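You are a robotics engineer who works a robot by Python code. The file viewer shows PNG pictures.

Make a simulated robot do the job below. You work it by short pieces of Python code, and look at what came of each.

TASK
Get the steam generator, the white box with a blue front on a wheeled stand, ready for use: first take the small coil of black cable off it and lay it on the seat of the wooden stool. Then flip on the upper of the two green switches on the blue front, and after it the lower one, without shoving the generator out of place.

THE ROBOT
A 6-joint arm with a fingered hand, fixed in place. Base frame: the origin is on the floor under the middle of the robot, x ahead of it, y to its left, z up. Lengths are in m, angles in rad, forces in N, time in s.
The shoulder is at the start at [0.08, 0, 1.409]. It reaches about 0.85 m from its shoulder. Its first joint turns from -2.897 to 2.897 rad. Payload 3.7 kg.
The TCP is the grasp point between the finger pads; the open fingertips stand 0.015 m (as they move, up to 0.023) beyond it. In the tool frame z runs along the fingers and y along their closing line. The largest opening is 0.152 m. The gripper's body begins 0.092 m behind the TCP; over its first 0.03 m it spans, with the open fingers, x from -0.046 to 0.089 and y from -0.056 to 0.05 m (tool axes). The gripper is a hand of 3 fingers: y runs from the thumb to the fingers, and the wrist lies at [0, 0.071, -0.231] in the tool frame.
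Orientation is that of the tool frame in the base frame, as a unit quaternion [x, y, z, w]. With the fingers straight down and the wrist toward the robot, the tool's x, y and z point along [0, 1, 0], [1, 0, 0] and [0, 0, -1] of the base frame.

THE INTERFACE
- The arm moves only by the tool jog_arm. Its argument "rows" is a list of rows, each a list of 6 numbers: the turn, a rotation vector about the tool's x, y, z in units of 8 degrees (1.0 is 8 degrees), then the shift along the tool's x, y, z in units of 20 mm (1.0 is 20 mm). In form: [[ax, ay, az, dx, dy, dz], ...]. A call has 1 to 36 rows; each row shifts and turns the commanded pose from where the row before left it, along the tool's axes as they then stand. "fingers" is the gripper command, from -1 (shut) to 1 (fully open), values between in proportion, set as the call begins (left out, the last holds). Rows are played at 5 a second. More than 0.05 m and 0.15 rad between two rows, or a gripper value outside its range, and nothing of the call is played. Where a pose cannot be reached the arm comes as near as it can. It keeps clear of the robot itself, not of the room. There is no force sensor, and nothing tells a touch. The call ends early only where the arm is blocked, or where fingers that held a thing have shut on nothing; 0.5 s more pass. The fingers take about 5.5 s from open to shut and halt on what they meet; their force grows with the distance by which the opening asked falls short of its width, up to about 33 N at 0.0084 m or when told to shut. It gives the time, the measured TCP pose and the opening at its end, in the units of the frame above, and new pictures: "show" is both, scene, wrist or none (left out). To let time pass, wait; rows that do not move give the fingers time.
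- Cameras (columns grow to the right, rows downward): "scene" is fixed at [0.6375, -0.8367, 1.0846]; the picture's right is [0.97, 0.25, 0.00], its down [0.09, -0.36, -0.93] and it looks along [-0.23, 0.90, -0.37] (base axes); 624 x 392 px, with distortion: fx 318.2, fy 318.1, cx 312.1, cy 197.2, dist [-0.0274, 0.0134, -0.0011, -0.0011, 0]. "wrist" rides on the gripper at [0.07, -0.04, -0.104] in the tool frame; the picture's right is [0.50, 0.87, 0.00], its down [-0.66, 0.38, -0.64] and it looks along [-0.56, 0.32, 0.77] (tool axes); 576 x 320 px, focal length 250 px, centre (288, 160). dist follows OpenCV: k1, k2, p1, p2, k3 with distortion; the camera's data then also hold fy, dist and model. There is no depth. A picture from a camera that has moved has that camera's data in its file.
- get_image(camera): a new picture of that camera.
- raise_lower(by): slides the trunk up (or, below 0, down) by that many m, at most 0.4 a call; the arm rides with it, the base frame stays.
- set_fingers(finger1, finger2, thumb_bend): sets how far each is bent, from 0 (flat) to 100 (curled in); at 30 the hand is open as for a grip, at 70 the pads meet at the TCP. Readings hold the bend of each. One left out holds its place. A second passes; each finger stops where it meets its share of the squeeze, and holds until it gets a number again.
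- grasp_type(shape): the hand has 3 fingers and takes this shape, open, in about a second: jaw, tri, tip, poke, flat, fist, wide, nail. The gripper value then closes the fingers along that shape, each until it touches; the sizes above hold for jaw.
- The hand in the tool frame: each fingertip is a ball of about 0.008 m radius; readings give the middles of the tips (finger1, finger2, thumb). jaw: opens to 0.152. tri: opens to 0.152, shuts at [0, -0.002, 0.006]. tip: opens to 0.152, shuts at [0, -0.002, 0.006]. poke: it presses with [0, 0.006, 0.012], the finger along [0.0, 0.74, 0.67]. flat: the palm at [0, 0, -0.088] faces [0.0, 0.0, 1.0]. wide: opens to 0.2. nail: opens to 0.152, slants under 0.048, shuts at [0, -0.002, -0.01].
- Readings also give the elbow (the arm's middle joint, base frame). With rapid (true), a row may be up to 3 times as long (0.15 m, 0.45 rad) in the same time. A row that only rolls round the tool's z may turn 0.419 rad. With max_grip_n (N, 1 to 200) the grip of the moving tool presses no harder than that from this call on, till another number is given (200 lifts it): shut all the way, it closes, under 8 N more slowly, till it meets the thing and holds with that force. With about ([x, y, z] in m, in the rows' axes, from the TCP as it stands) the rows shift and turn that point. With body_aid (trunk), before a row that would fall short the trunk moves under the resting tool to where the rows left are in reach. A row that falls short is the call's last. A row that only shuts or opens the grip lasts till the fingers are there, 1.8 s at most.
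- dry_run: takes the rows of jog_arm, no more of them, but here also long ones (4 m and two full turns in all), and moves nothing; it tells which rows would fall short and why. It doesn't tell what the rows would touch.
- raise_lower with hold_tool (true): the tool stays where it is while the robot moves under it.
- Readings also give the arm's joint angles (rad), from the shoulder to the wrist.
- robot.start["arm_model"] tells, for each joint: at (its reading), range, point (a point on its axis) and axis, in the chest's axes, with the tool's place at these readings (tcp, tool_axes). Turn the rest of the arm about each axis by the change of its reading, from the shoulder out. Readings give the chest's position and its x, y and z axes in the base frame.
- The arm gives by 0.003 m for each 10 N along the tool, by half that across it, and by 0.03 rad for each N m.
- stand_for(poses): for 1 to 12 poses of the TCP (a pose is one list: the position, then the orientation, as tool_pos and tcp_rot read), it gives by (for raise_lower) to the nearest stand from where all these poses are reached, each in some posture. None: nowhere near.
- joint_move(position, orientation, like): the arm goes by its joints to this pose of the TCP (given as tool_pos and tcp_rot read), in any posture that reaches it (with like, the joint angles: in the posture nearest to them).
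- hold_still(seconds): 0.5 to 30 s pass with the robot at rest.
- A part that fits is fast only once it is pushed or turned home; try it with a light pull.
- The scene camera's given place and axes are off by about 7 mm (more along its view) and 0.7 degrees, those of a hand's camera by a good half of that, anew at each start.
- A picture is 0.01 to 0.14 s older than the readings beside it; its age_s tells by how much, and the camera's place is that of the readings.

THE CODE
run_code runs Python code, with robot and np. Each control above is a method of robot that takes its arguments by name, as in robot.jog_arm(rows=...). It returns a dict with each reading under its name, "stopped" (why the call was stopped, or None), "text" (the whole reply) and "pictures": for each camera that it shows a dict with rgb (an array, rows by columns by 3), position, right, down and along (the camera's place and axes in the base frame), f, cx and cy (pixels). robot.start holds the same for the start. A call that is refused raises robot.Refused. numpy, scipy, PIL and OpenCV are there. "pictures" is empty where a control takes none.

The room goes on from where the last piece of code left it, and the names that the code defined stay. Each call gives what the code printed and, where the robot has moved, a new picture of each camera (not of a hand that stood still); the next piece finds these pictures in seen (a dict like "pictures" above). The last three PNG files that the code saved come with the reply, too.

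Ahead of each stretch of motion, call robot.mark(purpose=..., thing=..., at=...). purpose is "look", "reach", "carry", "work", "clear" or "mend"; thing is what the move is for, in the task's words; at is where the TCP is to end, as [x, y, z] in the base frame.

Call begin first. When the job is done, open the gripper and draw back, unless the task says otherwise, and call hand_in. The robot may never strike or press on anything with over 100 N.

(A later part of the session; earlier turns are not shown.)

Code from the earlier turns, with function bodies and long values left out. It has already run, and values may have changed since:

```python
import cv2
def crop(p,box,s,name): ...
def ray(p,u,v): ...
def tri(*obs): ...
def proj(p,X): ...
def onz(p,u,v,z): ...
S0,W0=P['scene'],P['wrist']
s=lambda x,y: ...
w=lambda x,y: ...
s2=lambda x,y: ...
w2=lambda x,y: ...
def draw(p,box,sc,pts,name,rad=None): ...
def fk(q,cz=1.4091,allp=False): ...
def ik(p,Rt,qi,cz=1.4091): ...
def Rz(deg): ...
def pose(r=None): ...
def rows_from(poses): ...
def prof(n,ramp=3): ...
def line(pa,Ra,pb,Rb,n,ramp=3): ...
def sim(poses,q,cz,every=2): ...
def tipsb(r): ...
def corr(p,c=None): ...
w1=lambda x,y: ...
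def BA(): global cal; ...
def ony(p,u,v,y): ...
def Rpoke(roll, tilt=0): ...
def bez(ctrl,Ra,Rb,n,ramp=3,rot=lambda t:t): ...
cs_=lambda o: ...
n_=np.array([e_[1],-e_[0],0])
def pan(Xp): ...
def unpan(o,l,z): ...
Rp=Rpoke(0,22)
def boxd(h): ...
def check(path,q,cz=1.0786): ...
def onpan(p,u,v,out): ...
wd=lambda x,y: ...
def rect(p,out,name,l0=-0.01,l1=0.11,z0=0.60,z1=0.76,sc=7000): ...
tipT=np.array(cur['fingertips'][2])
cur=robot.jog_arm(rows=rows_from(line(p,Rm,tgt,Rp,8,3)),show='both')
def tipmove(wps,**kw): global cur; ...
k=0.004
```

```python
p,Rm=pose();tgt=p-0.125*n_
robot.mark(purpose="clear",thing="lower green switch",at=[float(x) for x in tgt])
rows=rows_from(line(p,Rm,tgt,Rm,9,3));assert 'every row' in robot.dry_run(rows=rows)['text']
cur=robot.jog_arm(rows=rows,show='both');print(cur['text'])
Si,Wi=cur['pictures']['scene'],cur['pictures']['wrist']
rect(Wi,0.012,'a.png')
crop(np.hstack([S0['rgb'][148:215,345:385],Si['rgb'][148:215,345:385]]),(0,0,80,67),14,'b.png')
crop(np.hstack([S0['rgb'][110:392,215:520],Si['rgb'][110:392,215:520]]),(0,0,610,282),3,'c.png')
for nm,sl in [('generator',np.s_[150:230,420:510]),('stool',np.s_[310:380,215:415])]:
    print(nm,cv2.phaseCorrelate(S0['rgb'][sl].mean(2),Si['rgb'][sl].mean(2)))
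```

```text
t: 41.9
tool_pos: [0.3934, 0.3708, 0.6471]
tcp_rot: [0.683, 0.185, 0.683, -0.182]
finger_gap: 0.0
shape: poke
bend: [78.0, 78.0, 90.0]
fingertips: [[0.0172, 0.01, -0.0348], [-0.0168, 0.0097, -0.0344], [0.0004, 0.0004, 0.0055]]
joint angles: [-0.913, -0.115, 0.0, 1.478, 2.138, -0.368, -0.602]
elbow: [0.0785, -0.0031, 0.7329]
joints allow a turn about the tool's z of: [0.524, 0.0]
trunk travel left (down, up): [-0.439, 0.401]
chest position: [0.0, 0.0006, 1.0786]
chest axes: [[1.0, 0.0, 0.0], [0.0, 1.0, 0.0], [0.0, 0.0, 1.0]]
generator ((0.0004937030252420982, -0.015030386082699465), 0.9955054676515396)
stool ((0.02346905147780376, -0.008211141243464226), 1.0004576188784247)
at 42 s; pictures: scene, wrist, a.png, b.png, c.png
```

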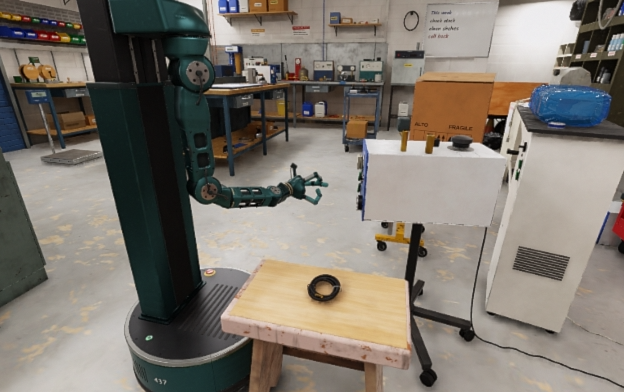

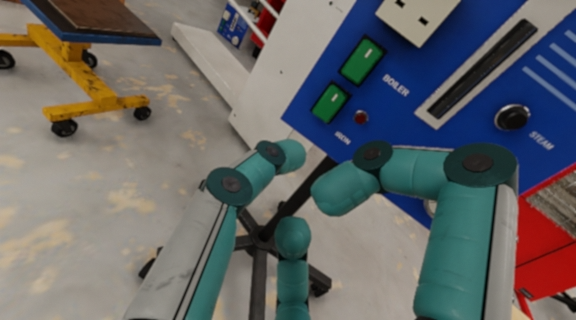

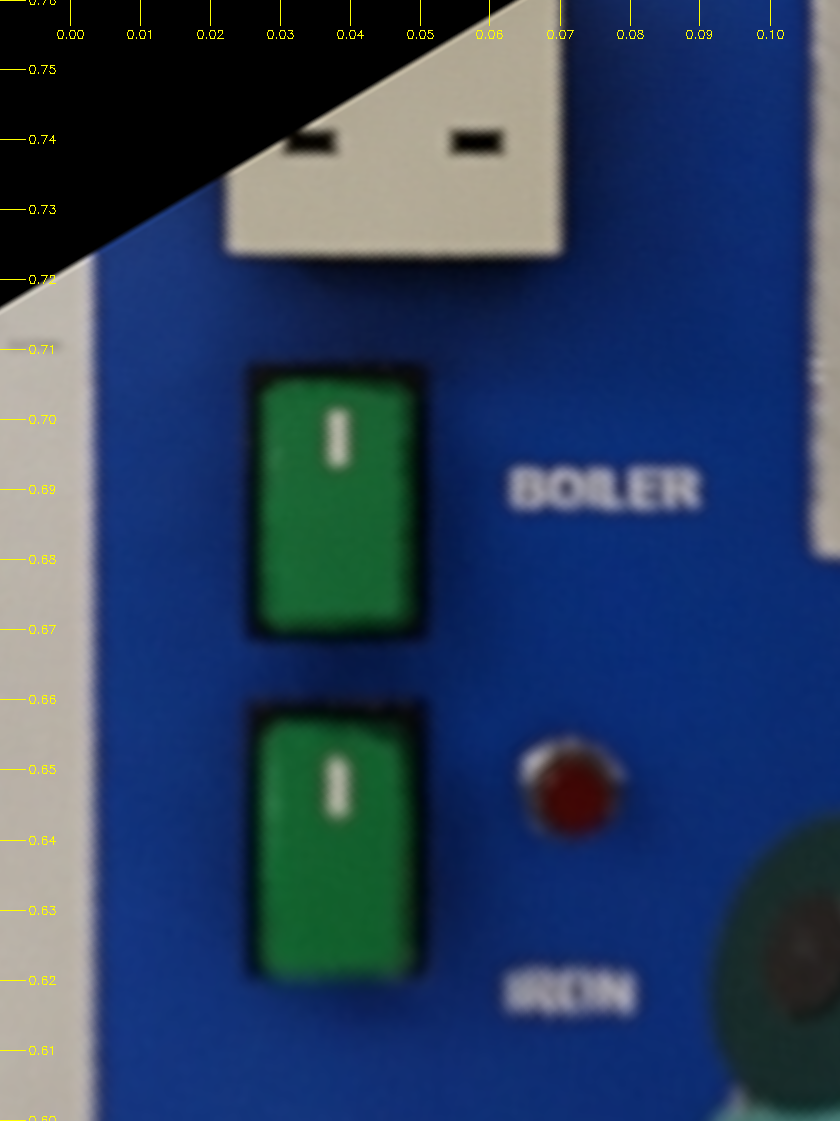

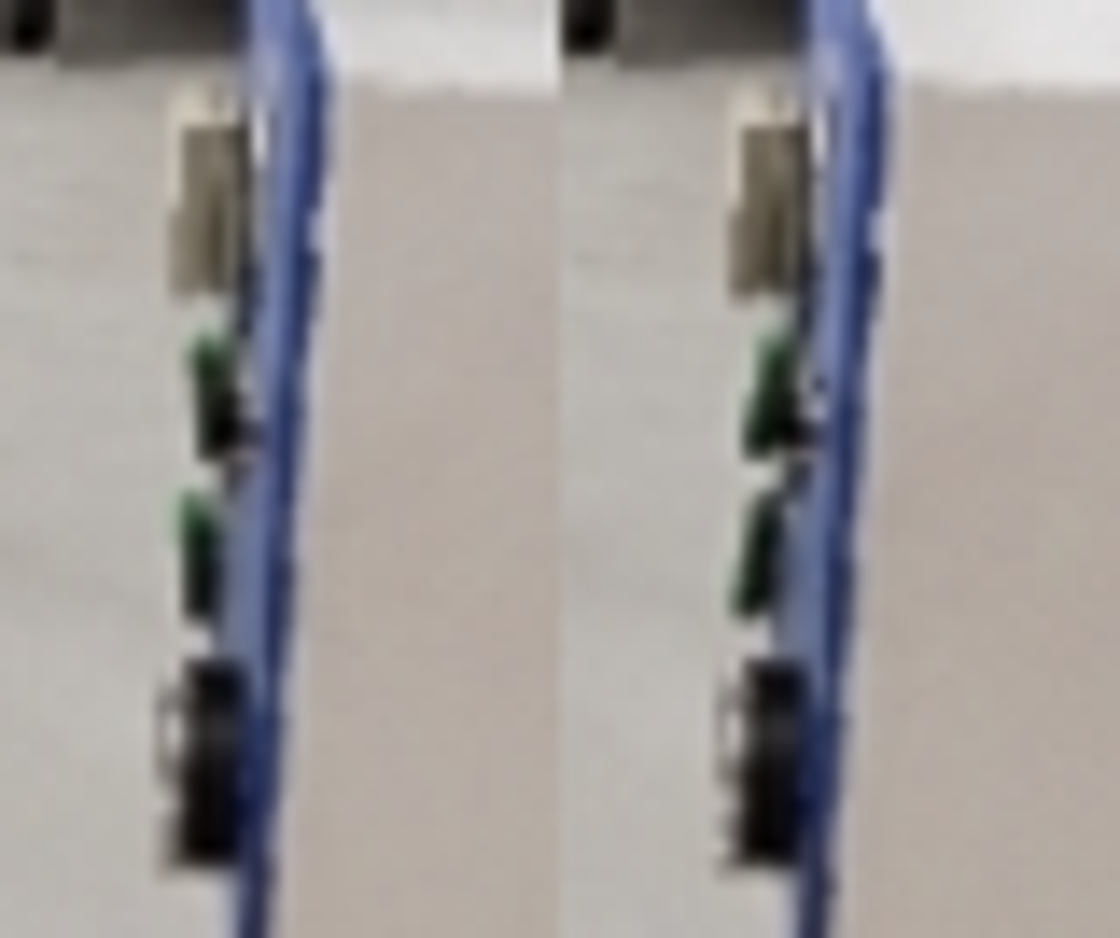

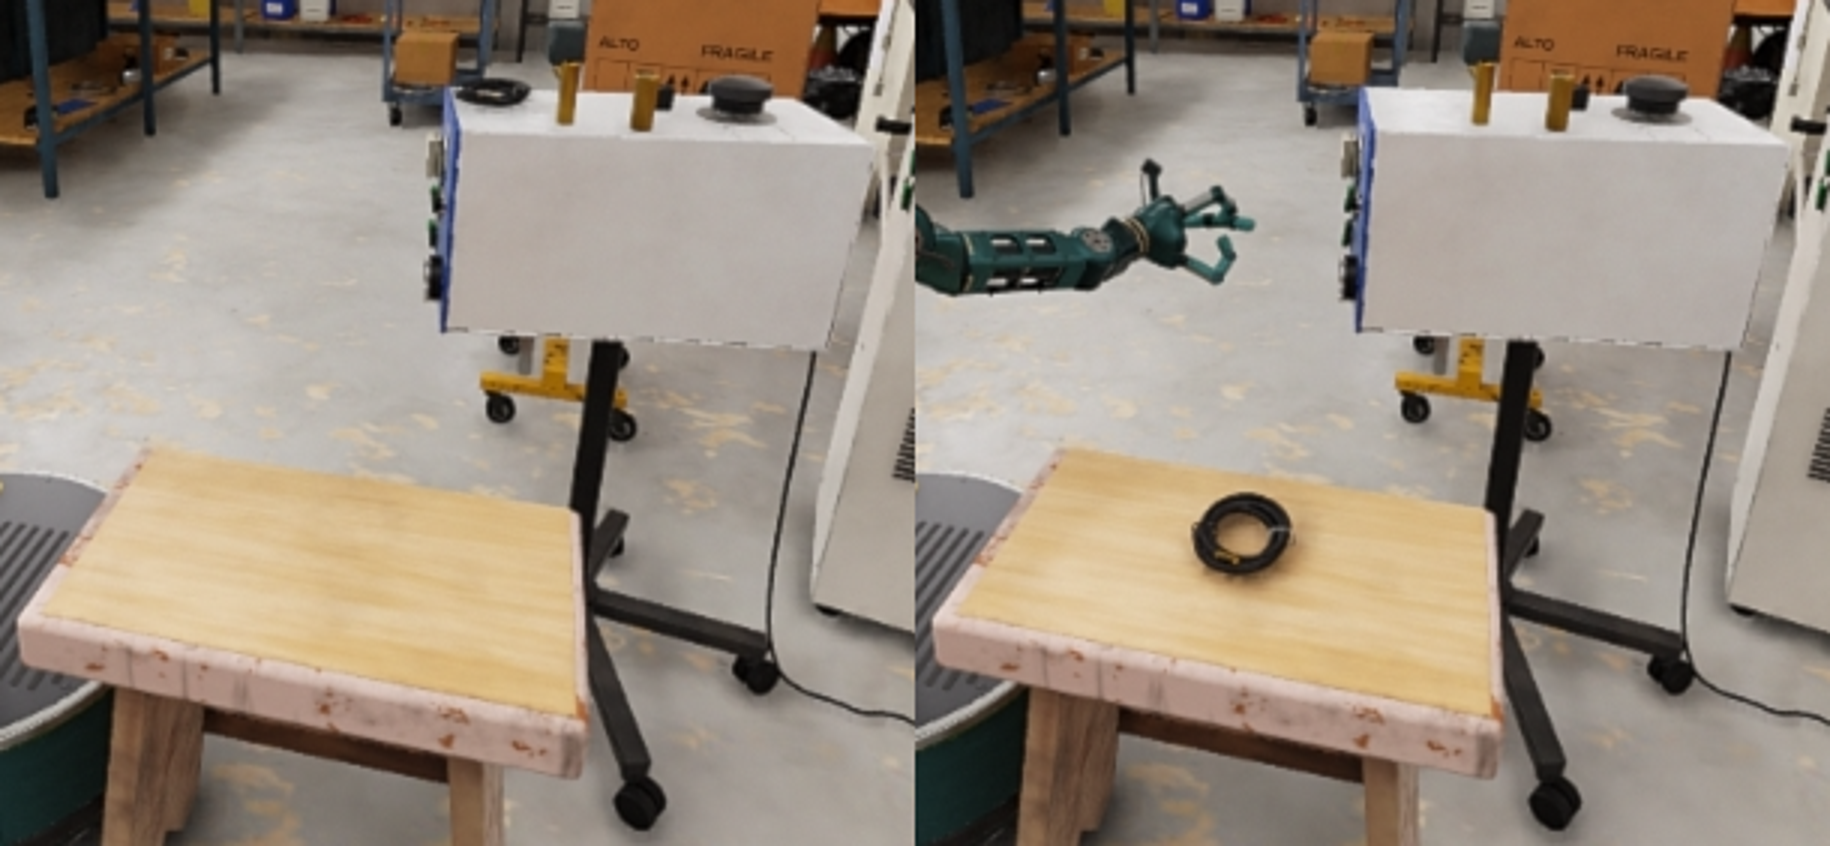

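```python
robot.mark(purpose="clear",thing="steam generator",at=cur['tool_pos'])
cur=robot.grasp_type(shape='jaw');print(cur['text']);print([pan(t) for t in tipsb(cur)])
```

```text
t: 42.8
tool_pos: [0.3936, 0.3709, 0.6472]
tcp_rot: [0.683, 0.185, 0.683, -0.182]
finger_gap: 0.1417
shape: jaw
bend: [31.0, 31.0, 33.0]
fingertips: [[0.0711, 0.0409, 0.0063], [-0.0706, 0.0408, 0.0077], [-0.0001, -0.0825, 0.0072]]
joint angles: [-0.913, -0.115, 0.0, 1.478, 2.136, -0.37, -0.6]
elbow: [0.0764, -0.0033, 0.736]
trunk travel left (down, up): [-0.439, 0.401]
chest position: [0.0, 0.0007, 1.0786]
chest axes: [[1.0, 0.0, 0.0], [0.0, 1.0, 0.0], [0.0, 0.0, 1.0]]
[array([0.1289, 0.073 , 0.7185]), array([0.1275, 0.0729, 0.5768]), array([ 0.1744, -0.0414,  0.6468])]
at 43 s; pictures: scene, wrist
```

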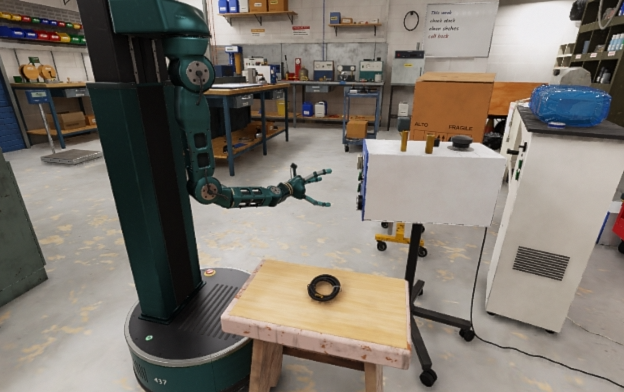

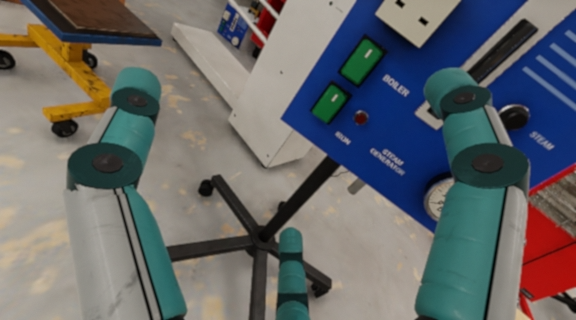

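Request:
hand_in()

```text
Handed in.
```

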